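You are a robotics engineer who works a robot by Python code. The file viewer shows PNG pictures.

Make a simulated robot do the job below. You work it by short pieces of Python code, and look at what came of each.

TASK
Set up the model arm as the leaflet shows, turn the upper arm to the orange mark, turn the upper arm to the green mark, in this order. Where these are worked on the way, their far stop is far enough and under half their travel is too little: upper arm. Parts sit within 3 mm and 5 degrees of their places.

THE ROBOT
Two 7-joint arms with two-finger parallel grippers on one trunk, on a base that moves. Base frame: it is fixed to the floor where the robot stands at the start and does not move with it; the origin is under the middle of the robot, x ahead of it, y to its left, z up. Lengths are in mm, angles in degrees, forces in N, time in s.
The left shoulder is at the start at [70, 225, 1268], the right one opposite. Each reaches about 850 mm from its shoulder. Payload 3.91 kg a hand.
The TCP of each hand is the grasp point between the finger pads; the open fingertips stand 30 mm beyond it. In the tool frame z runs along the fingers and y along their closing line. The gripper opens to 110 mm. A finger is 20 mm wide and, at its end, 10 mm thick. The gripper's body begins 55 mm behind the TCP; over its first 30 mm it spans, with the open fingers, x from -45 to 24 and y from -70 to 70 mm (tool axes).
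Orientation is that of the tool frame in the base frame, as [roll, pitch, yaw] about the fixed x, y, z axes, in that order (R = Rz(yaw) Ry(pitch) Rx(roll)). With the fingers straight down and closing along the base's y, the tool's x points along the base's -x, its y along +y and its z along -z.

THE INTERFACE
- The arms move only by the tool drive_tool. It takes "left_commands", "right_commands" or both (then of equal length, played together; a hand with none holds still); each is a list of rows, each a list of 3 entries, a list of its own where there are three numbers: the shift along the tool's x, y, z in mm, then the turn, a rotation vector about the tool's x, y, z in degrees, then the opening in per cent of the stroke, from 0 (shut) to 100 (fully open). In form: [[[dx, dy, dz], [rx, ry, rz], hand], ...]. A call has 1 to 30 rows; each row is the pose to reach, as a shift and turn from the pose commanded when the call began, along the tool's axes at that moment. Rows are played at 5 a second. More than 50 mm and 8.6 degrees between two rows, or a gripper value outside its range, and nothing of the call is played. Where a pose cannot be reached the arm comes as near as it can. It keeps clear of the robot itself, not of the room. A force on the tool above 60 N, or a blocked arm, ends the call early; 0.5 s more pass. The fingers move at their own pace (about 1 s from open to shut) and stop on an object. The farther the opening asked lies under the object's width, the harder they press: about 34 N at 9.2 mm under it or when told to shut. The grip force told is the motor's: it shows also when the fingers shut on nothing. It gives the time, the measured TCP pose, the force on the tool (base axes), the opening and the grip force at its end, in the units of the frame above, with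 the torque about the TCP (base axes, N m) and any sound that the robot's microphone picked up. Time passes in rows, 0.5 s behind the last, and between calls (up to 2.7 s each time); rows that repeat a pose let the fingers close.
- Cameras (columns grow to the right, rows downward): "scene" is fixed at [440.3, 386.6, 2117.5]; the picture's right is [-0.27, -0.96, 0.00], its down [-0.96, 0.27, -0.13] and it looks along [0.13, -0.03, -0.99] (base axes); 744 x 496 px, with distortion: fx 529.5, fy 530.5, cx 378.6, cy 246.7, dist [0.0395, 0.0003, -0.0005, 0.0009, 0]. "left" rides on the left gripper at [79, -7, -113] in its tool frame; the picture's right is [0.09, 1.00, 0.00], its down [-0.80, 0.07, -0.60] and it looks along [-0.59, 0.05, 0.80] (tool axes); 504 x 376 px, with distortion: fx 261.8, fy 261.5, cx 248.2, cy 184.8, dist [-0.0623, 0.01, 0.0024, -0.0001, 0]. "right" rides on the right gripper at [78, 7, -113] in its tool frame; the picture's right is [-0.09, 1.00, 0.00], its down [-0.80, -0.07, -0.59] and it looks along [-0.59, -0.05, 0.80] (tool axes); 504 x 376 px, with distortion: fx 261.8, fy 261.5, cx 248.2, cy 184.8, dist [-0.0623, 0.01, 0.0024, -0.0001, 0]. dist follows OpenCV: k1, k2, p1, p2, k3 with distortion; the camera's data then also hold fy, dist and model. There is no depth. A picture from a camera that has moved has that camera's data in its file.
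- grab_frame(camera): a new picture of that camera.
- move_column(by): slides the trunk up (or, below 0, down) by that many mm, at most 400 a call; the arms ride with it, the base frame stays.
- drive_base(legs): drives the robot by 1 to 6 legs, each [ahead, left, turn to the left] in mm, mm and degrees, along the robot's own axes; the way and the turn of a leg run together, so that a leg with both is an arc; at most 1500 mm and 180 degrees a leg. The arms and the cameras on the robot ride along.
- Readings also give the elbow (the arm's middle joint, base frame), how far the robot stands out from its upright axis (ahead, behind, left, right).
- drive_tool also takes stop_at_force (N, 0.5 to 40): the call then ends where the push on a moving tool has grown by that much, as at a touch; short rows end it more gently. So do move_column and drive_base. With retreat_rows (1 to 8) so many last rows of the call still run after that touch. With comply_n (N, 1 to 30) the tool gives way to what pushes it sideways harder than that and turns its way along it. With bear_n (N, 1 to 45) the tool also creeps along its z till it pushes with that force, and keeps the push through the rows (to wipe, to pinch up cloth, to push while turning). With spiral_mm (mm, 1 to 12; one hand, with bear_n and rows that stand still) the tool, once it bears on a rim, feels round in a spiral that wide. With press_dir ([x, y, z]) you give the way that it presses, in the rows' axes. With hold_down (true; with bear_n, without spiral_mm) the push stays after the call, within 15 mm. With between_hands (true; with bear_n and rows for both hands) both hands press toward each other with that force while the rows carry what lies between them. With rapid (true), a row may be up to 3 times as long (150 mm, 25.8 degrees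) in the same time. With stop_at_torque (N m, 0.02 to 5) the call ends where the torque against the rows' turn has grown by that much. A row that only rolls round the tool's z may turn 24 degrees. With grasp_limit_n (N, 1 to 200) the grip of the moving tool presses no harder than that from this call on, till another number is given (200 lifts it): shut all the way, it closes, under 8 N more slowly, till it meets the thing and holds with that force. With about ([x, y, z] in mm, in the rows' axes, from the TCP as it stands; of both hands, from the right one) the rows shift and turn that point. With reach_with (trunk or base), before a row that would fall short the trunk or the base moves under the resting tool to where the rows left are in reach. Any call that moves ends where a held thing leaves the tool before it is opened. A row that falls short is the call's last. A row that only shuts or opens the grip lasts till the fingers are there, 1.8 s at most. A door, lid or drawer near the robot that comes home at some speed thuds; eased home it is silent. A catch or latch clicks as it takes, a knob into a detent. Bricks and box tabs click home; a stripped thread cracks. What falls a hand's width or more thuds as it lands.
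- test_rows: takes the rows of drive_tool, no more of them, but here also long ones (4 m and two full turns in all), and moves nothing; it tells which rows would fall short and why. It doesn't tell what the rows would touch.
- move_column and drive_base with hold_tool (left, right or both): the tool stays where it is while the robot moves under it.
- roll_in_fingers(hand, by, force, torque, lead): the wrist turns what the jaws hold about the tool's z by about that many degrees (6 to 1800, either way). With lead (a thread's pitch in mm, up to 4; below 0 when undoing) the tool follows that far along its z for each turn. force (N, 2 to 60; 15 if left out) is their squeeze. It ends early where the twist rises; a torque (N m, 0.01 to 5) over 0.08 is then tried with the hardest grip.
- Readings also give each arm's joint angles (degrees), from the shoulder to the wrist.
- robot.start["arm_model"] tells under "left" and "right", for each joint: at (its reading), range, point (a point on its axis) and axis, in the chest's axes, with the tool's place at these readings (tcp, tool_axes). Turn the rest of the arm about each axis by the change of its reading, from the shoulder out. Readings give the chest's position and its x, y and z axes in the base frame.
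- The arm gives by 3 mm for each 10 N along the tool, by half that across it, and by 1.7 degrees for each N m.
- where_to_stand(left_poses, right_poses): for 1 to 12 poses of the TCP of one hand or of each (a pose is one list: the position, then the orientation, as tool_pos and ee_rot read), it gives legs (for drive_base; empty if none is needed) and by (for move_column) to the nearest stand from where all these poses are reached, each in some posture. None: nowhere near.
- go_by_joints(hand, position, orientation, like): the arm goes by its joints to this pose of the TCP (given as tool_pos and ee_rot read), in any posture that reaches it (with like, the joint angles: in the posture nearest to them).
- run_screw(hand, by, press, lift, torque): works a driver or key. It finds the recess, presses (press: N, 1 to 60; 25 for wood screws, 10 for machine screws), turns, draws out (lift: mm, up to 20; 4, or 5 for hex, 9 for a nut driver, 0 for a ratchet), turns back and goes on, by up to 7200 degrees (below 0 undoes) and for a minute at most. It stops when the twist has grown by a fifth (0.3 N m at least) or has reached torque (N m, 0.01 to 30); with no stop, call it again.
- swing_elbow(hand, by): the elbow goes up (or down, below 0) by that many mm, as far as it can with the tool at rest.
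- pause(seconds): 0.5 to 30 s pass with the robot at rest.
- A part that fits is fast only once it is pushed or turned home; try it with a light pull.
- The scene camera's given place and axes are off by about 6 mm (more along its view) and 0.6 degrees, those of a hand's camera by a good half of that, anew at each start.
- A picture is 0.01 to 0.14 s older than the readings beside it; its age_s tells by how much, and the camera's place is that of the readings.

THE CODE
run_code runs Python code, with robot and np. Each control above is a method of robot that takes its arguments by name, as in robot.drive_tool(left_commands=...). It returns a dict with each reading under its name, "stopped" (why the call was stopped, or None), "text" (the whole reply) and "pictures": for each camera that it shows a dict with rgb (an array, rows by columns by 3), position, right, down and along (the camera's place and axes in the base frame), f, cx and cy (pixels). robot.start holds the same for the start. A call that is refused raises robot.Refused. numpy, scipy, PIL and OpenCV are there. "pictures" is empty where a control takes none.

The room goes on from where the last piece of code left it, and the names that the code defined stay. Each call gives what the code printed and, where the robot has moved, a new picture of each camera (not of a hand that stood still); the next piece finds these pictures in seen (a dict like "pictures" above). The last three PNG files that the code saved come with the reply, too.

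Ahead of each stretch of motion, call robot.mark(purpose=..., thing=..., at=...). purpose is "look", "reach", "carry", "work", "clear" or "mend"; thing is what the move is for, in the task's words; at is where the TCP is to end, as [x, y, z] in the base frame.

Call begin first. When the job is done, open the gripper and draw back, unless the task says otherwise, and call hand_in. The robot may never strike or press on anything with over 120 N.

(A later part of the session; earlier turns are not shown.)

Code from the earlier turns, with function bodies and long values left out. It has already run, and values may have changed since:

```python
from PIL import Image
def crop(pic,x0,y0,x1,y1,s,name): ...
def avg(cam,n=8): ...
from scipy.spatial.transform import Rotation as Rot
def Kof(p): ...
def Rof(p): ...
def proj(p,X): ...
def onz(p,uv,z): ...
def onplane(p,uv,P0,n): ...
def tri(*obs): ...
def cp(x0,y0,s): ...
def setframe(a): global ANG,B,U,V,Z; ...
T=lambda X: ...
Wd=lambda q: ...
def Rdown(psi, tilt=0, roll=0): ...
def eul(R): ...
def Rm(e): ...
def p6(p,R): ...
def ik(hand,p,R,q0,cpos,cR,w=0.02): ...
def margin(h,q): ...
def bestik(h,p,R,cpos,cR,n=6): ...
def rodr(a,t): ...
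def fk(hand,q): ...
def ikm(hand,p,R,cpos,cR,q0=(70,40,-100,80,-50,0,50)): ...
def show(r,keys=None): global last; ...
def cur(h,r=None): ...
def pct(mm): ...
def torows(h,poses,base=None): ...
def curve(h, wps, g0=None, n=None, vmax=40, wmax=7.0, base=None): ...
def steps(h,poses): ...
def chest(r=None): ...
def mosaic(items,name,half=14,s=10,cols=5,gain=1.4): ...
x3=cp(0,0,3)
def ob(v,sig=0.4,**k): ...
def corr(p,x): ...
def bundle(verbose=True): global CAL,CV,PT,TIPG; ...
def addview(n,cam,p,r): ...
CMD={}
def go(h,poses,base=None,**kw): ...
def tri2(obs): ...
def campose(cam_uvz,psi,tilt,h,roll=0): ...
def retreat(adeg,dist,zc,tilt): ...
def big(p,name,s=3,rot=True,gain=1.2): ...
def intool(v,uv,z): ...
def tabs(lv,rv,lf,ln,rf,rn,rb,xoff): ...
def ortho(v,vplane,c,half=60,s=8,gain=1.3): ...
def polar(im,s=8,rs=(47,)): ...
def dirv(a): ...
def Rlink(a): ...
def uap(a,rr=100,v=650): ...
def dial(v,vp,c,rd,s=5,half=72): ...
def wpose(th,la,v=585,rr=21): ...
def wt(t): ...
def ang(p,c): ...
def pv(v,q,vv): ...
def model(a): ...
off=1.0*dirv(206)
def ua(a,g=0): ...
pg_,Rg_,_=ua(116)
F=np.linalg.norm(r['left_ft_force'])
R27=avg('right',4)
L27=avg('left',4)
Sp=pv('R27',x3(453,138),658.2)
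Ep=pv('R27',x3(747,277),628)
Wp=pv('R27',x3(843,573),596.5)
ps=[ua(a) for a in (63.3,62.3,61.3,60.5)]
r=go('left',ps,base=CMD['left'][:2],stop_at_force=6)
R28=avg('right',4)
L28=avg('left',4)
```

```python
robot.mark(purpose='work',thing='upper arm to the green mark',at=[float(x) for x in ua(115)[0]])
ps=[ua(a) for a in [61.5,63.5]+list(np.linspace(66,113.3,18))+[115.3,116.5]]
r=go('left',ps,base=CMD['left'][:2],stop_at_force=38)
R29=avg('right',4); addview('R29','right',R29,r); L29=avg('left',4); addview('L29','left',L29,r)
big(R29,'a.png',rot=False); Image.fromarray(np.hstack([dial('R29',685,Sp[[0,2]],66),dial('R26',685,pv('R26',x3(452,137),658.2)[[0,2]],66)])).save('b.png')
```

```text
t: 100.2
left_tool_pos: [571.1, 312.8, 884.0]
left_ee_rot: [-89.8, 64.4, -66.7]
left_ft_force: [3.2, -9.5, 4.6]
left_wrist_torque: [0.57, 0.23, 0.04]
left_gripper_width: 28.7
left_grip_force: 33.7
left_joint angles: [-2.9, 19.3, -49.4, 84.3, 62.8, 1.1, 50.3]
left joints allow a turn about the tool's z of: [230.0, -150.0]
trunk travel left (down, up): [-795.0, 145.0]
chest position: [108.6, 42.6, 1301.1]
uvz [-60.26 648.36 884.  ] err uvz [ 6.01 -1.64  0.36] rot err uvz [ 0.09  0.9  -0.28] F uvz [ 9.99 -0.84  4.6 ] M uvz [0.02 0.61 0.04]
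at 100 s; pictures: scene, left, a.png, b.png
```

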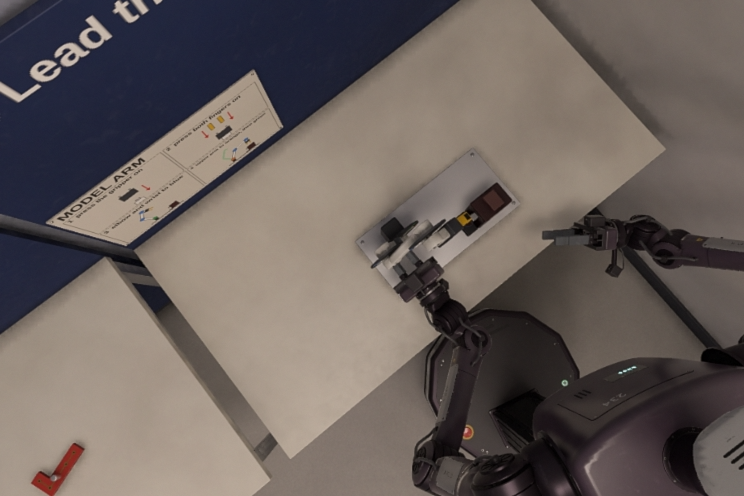

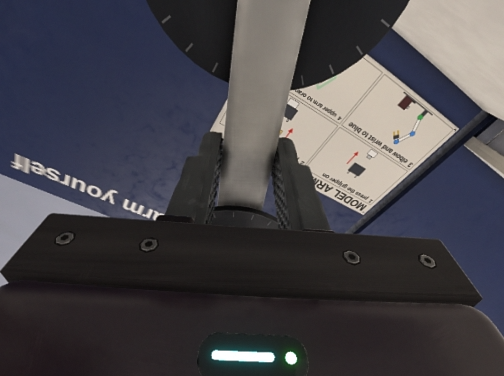

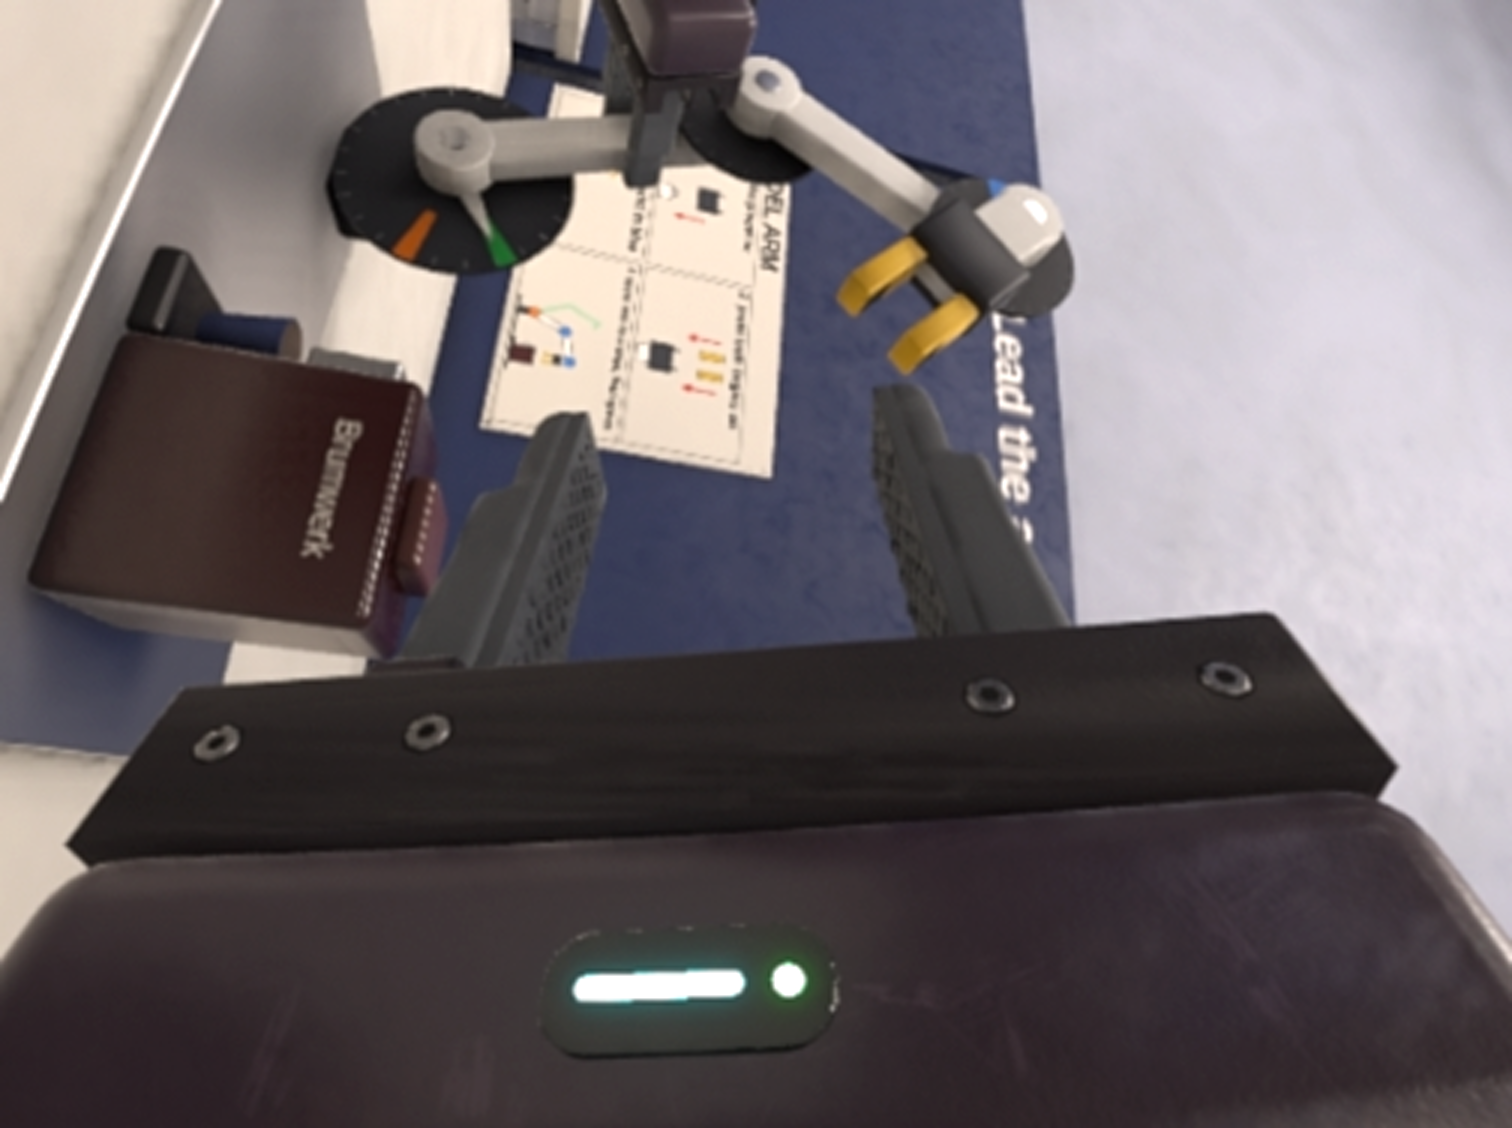

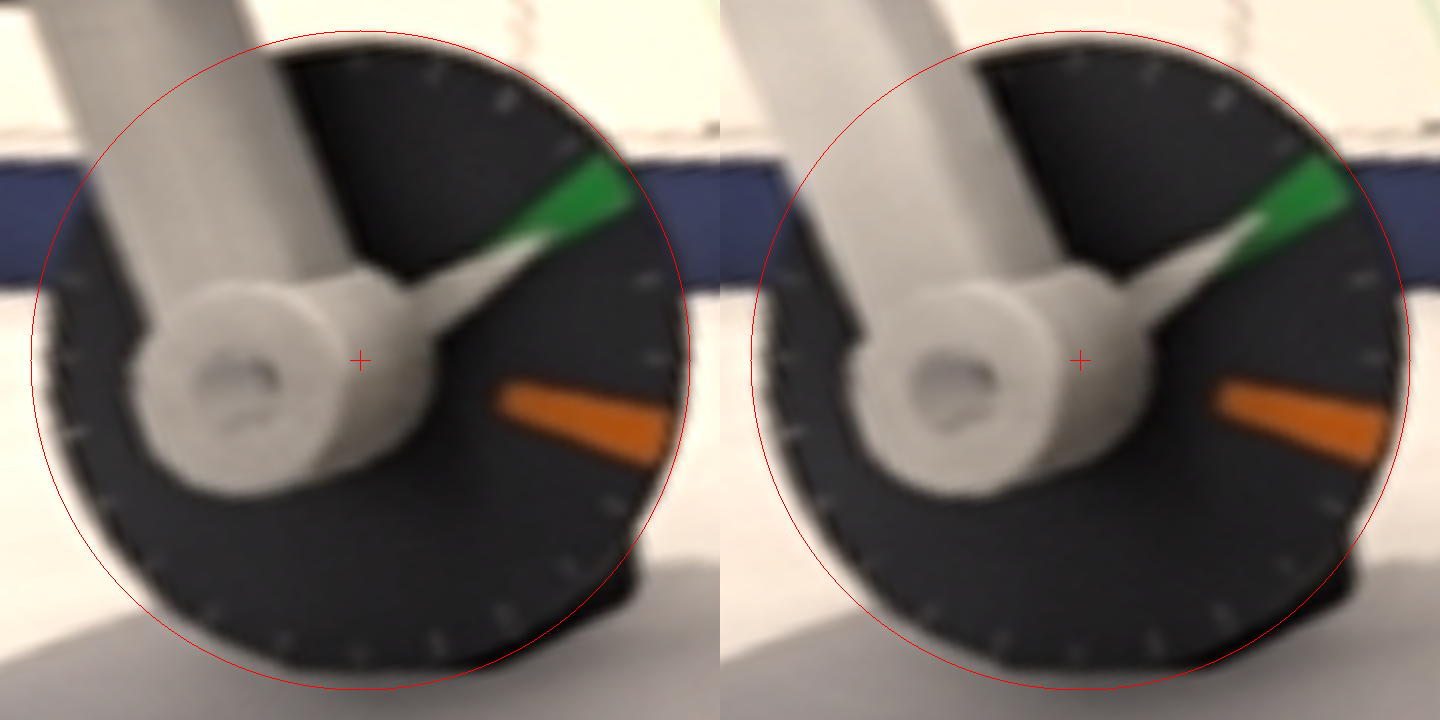

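```python
Sp=pv('R29',x3(452.5,137),658.2); Ep=pv('R29',x3(767,80),628); a_now=ang(Ep,Sp); print(a_now)
da=115.0-a_now
ps=[ua(116.5+da*k) for k in (0.35,0.75,1.0)]
r=go('left',ps,base=CMD['left'][:2],stop_at_force=12)
R30=avg('right',4); addview('R30','right',R30,r)
big(R30,'a.png',rot=False); Image.fromarray(dial('R30',685,Sp[[0,2]],66)).save('b.png')
```

```text
112.35842117843461
t: 101.1
left_tool_pos: [568.8, 315.7, 883.5]
left_ee_rot: [-89.7, 61.8, -66.4]
left_ft_force: [4.5, -8.2, 5.6]
left_wrist_torque: [0.43, 0.31, -0.15]
left_gripper_width: 28.7
left_grip_force: 33.8
left_joint angles: [-3.4, 19.5, -48.6, 84.3, 62.4, 1.6, 53.2]
left joints allow a turn about the tool's z of: [240.0, -140.0]
trunk travel left (down, up): [-795.0, 145.0]
chest position: [108.9, 42.7, 1301.1]
uvz [-63.84 647.4  883.5 ] err uvz [ 6.43 -2.6   1.97] rot err uvz [ 0.14  0.94 -0.06] F uvz [9.31 0.87 5.6 ] M uvz [-0.11  0.52 -0.15]
at 101 s; pictures: scene, left, a.png, b.png
```

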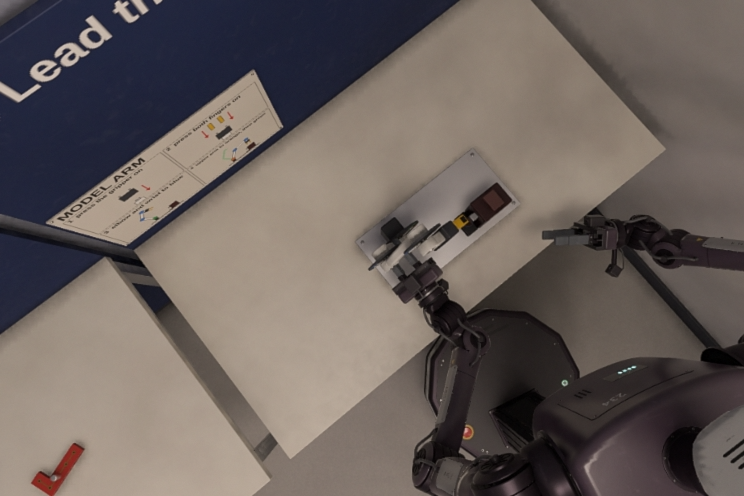

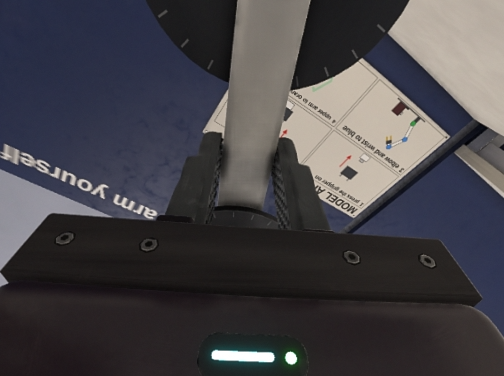

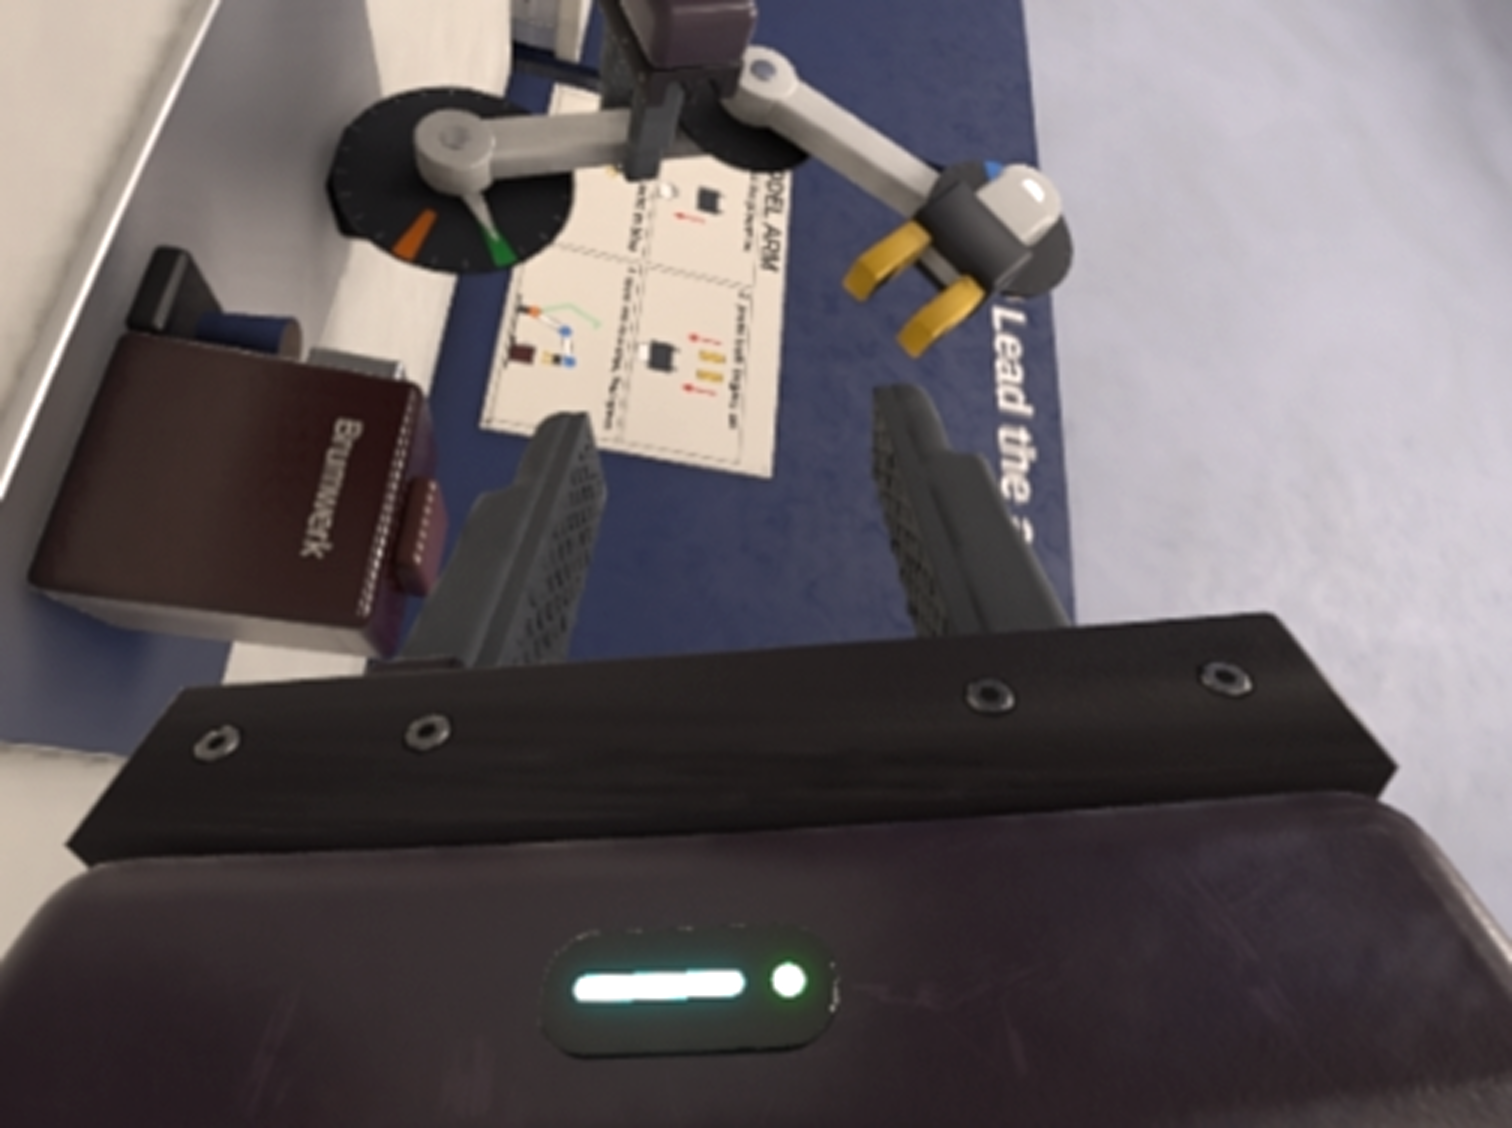

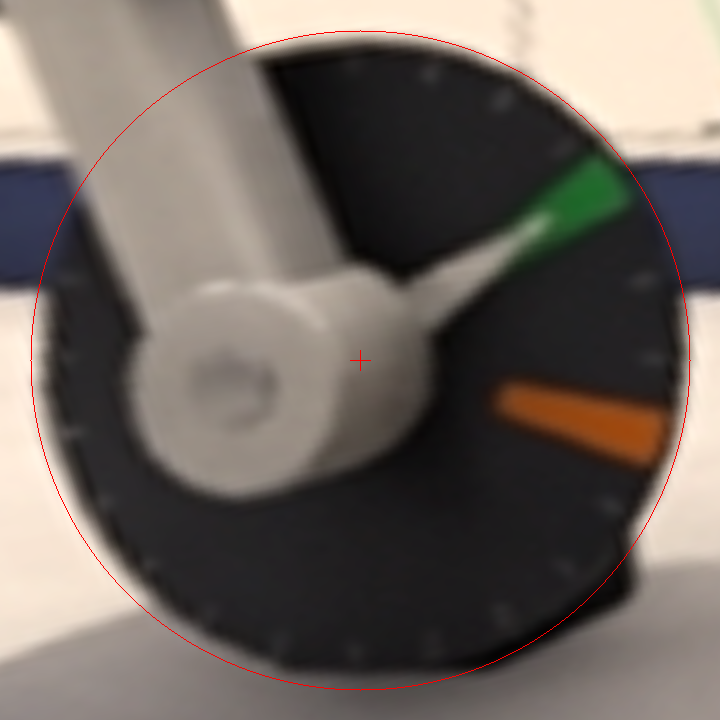

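```python
pc,Rc,_=CMD['left']; p,R=cur('left')
prel=pc+0.6*(p-pc); Rrel=Rot.from_matrix([R,R,Rc]).mean().as_matrix()
pe=Wd([-85,465,960]); Re=Rdown(ANG-3,86,-10)
ps=[(prel,Rrel,0),(prel,Rrel,56)]+curve('left',[(prel-V*70,Rrel,75),(pe,Re,110)],g0=56,base=(prel,Rrel),vmax=30); print(steps('left',ps))
t=robot.test_rows(left_commands=torows('left',ps,(pc,Rc)))['text']; print(t)
if t.startswith('every'):
    robot.mark(purpose='clear',thing='upper arm',at=[float(x) for x in pe])
    r=go('left',ps,base=(pc,Rc))
    R31=avg('right',4); addview('R31','right',R31,r); L31=avg('left',4); addview('L31','left',L31,r)
    big(R31,'a.png',rot=False); big(L31,'b.png',rot=False)
```

```text
(12, np.float64(27.426072421221345), np.float64(4.726664919745143))
every row is in reach
t: 105.0
left_tool_pos: [391.9, 262.9, 958.1]
left_ee_rot: [-111.2, 79.1, -90.6]
left_ft_force: [-0.5, -0.1, -0.3]
left_wrist_torque: [-0.03, 0.02, -0.03]
left_gripper_width: 107.5
left_grip_force: 0.2
left_joint angles: [-34.6, 29.1, -52.7, 120.4, 69.4, 11.8, 17.2]
left joints allow a turn about the tool's z of: [190.0, -160.0]
trunk travel left (down, up): [-795.0, 145.0]
chest position: [106.1, 43.6, 1297.7]
uvz [-85.64 464.08 958.1 ] err uvz [-0.64 -0.92 -1.9 ] rot err uvz [ 0.07 -0.18 -0.14] F uvz [-0.11 -0.5  -0.3 ] M uvz [-0.03 -0.02 -0.03]
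at 105 s; pictures: scene, left, a.png, b.png
```

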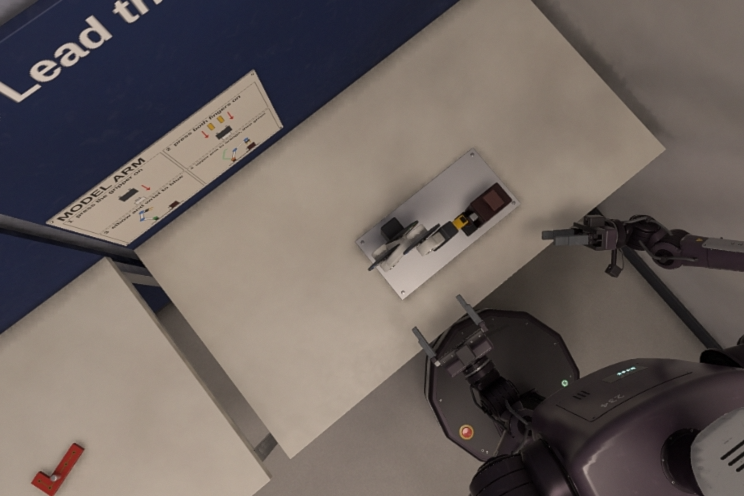

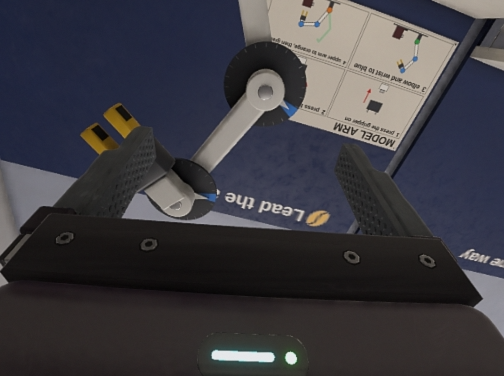

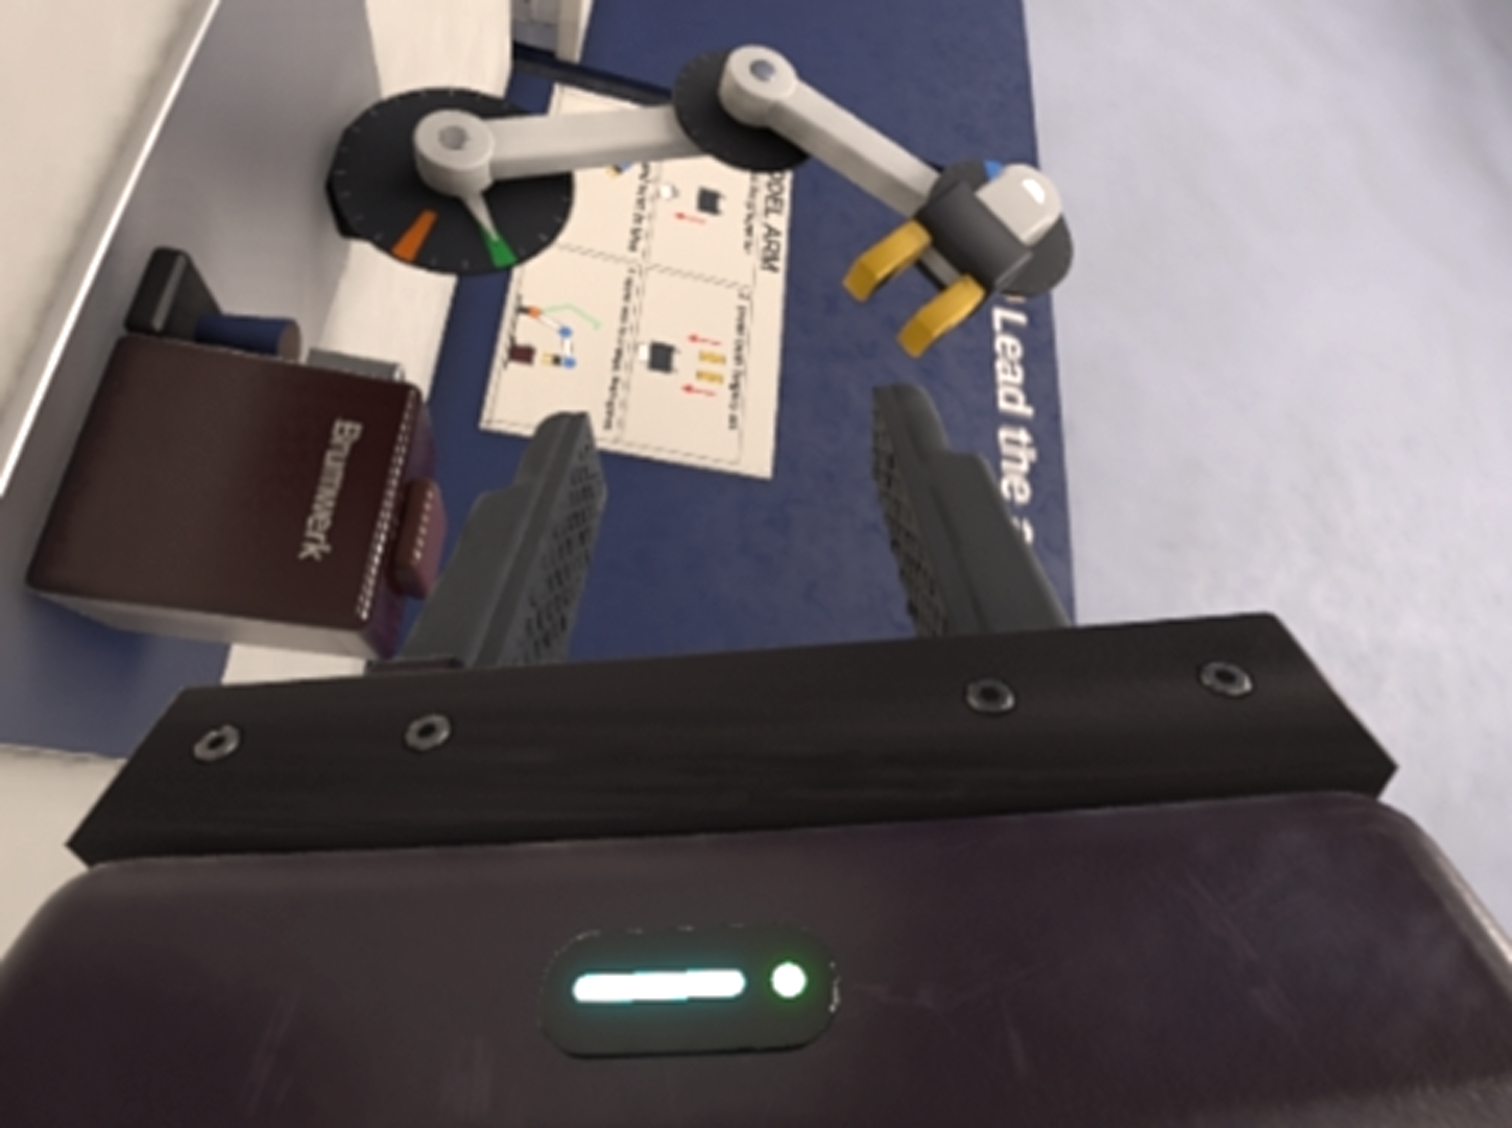

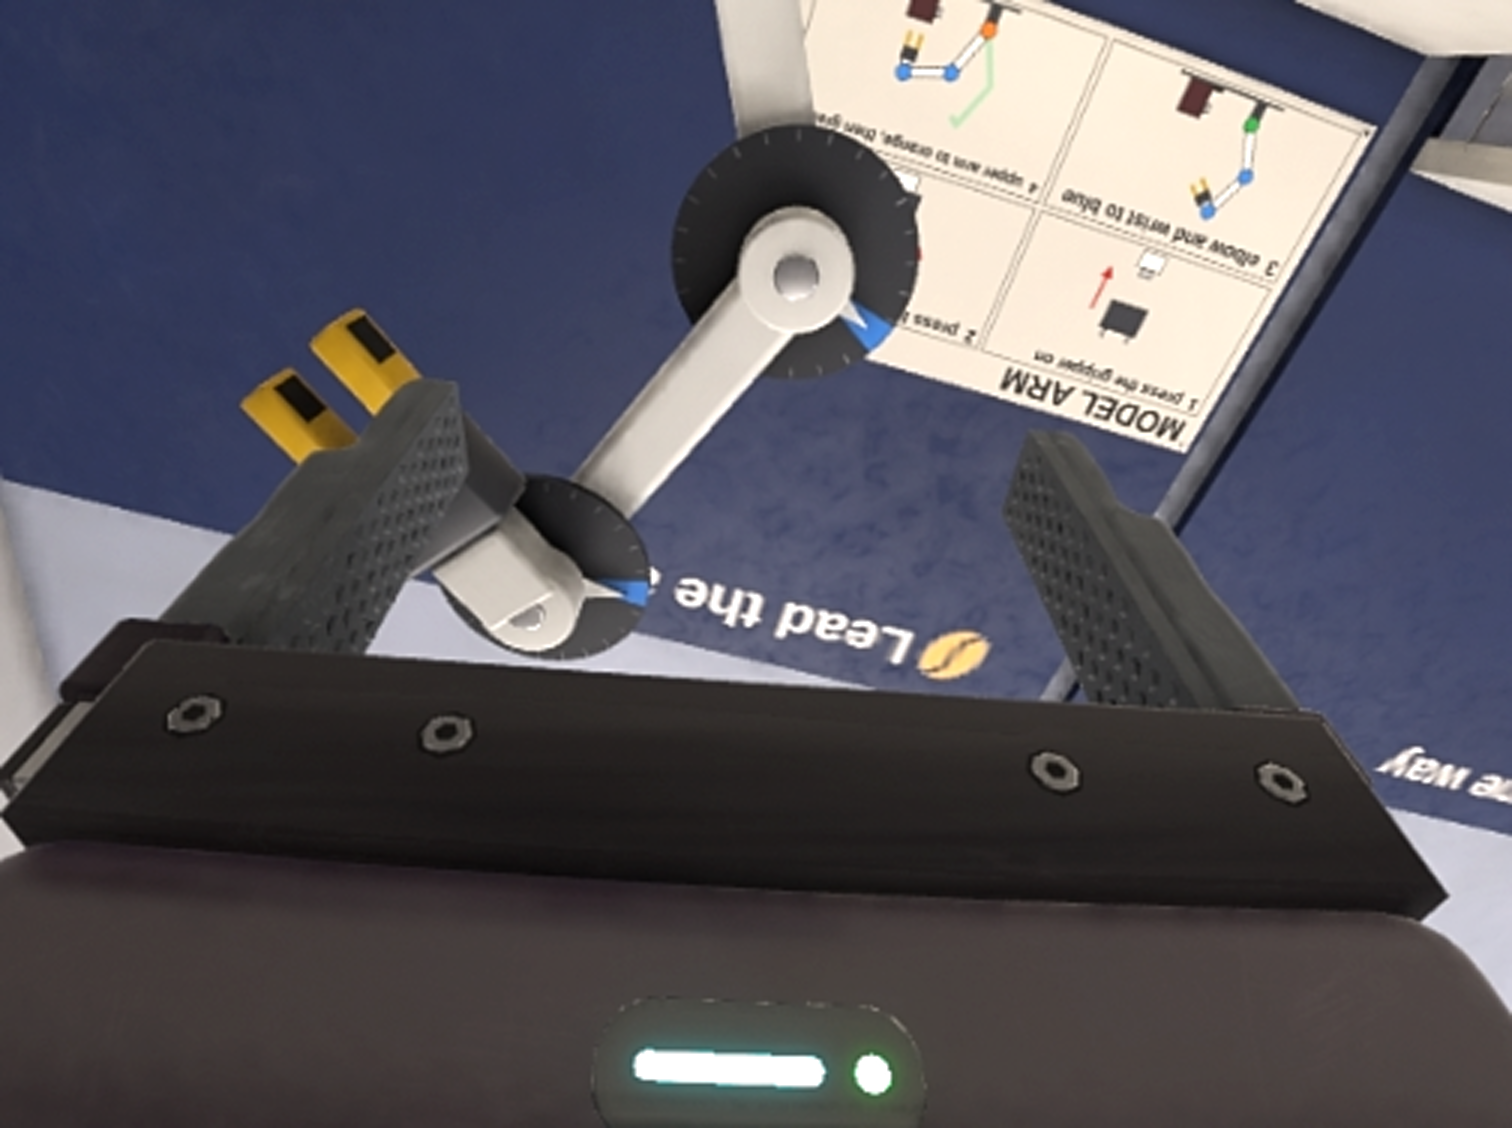

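Request:
hand_in()

```text
Handed in.
```

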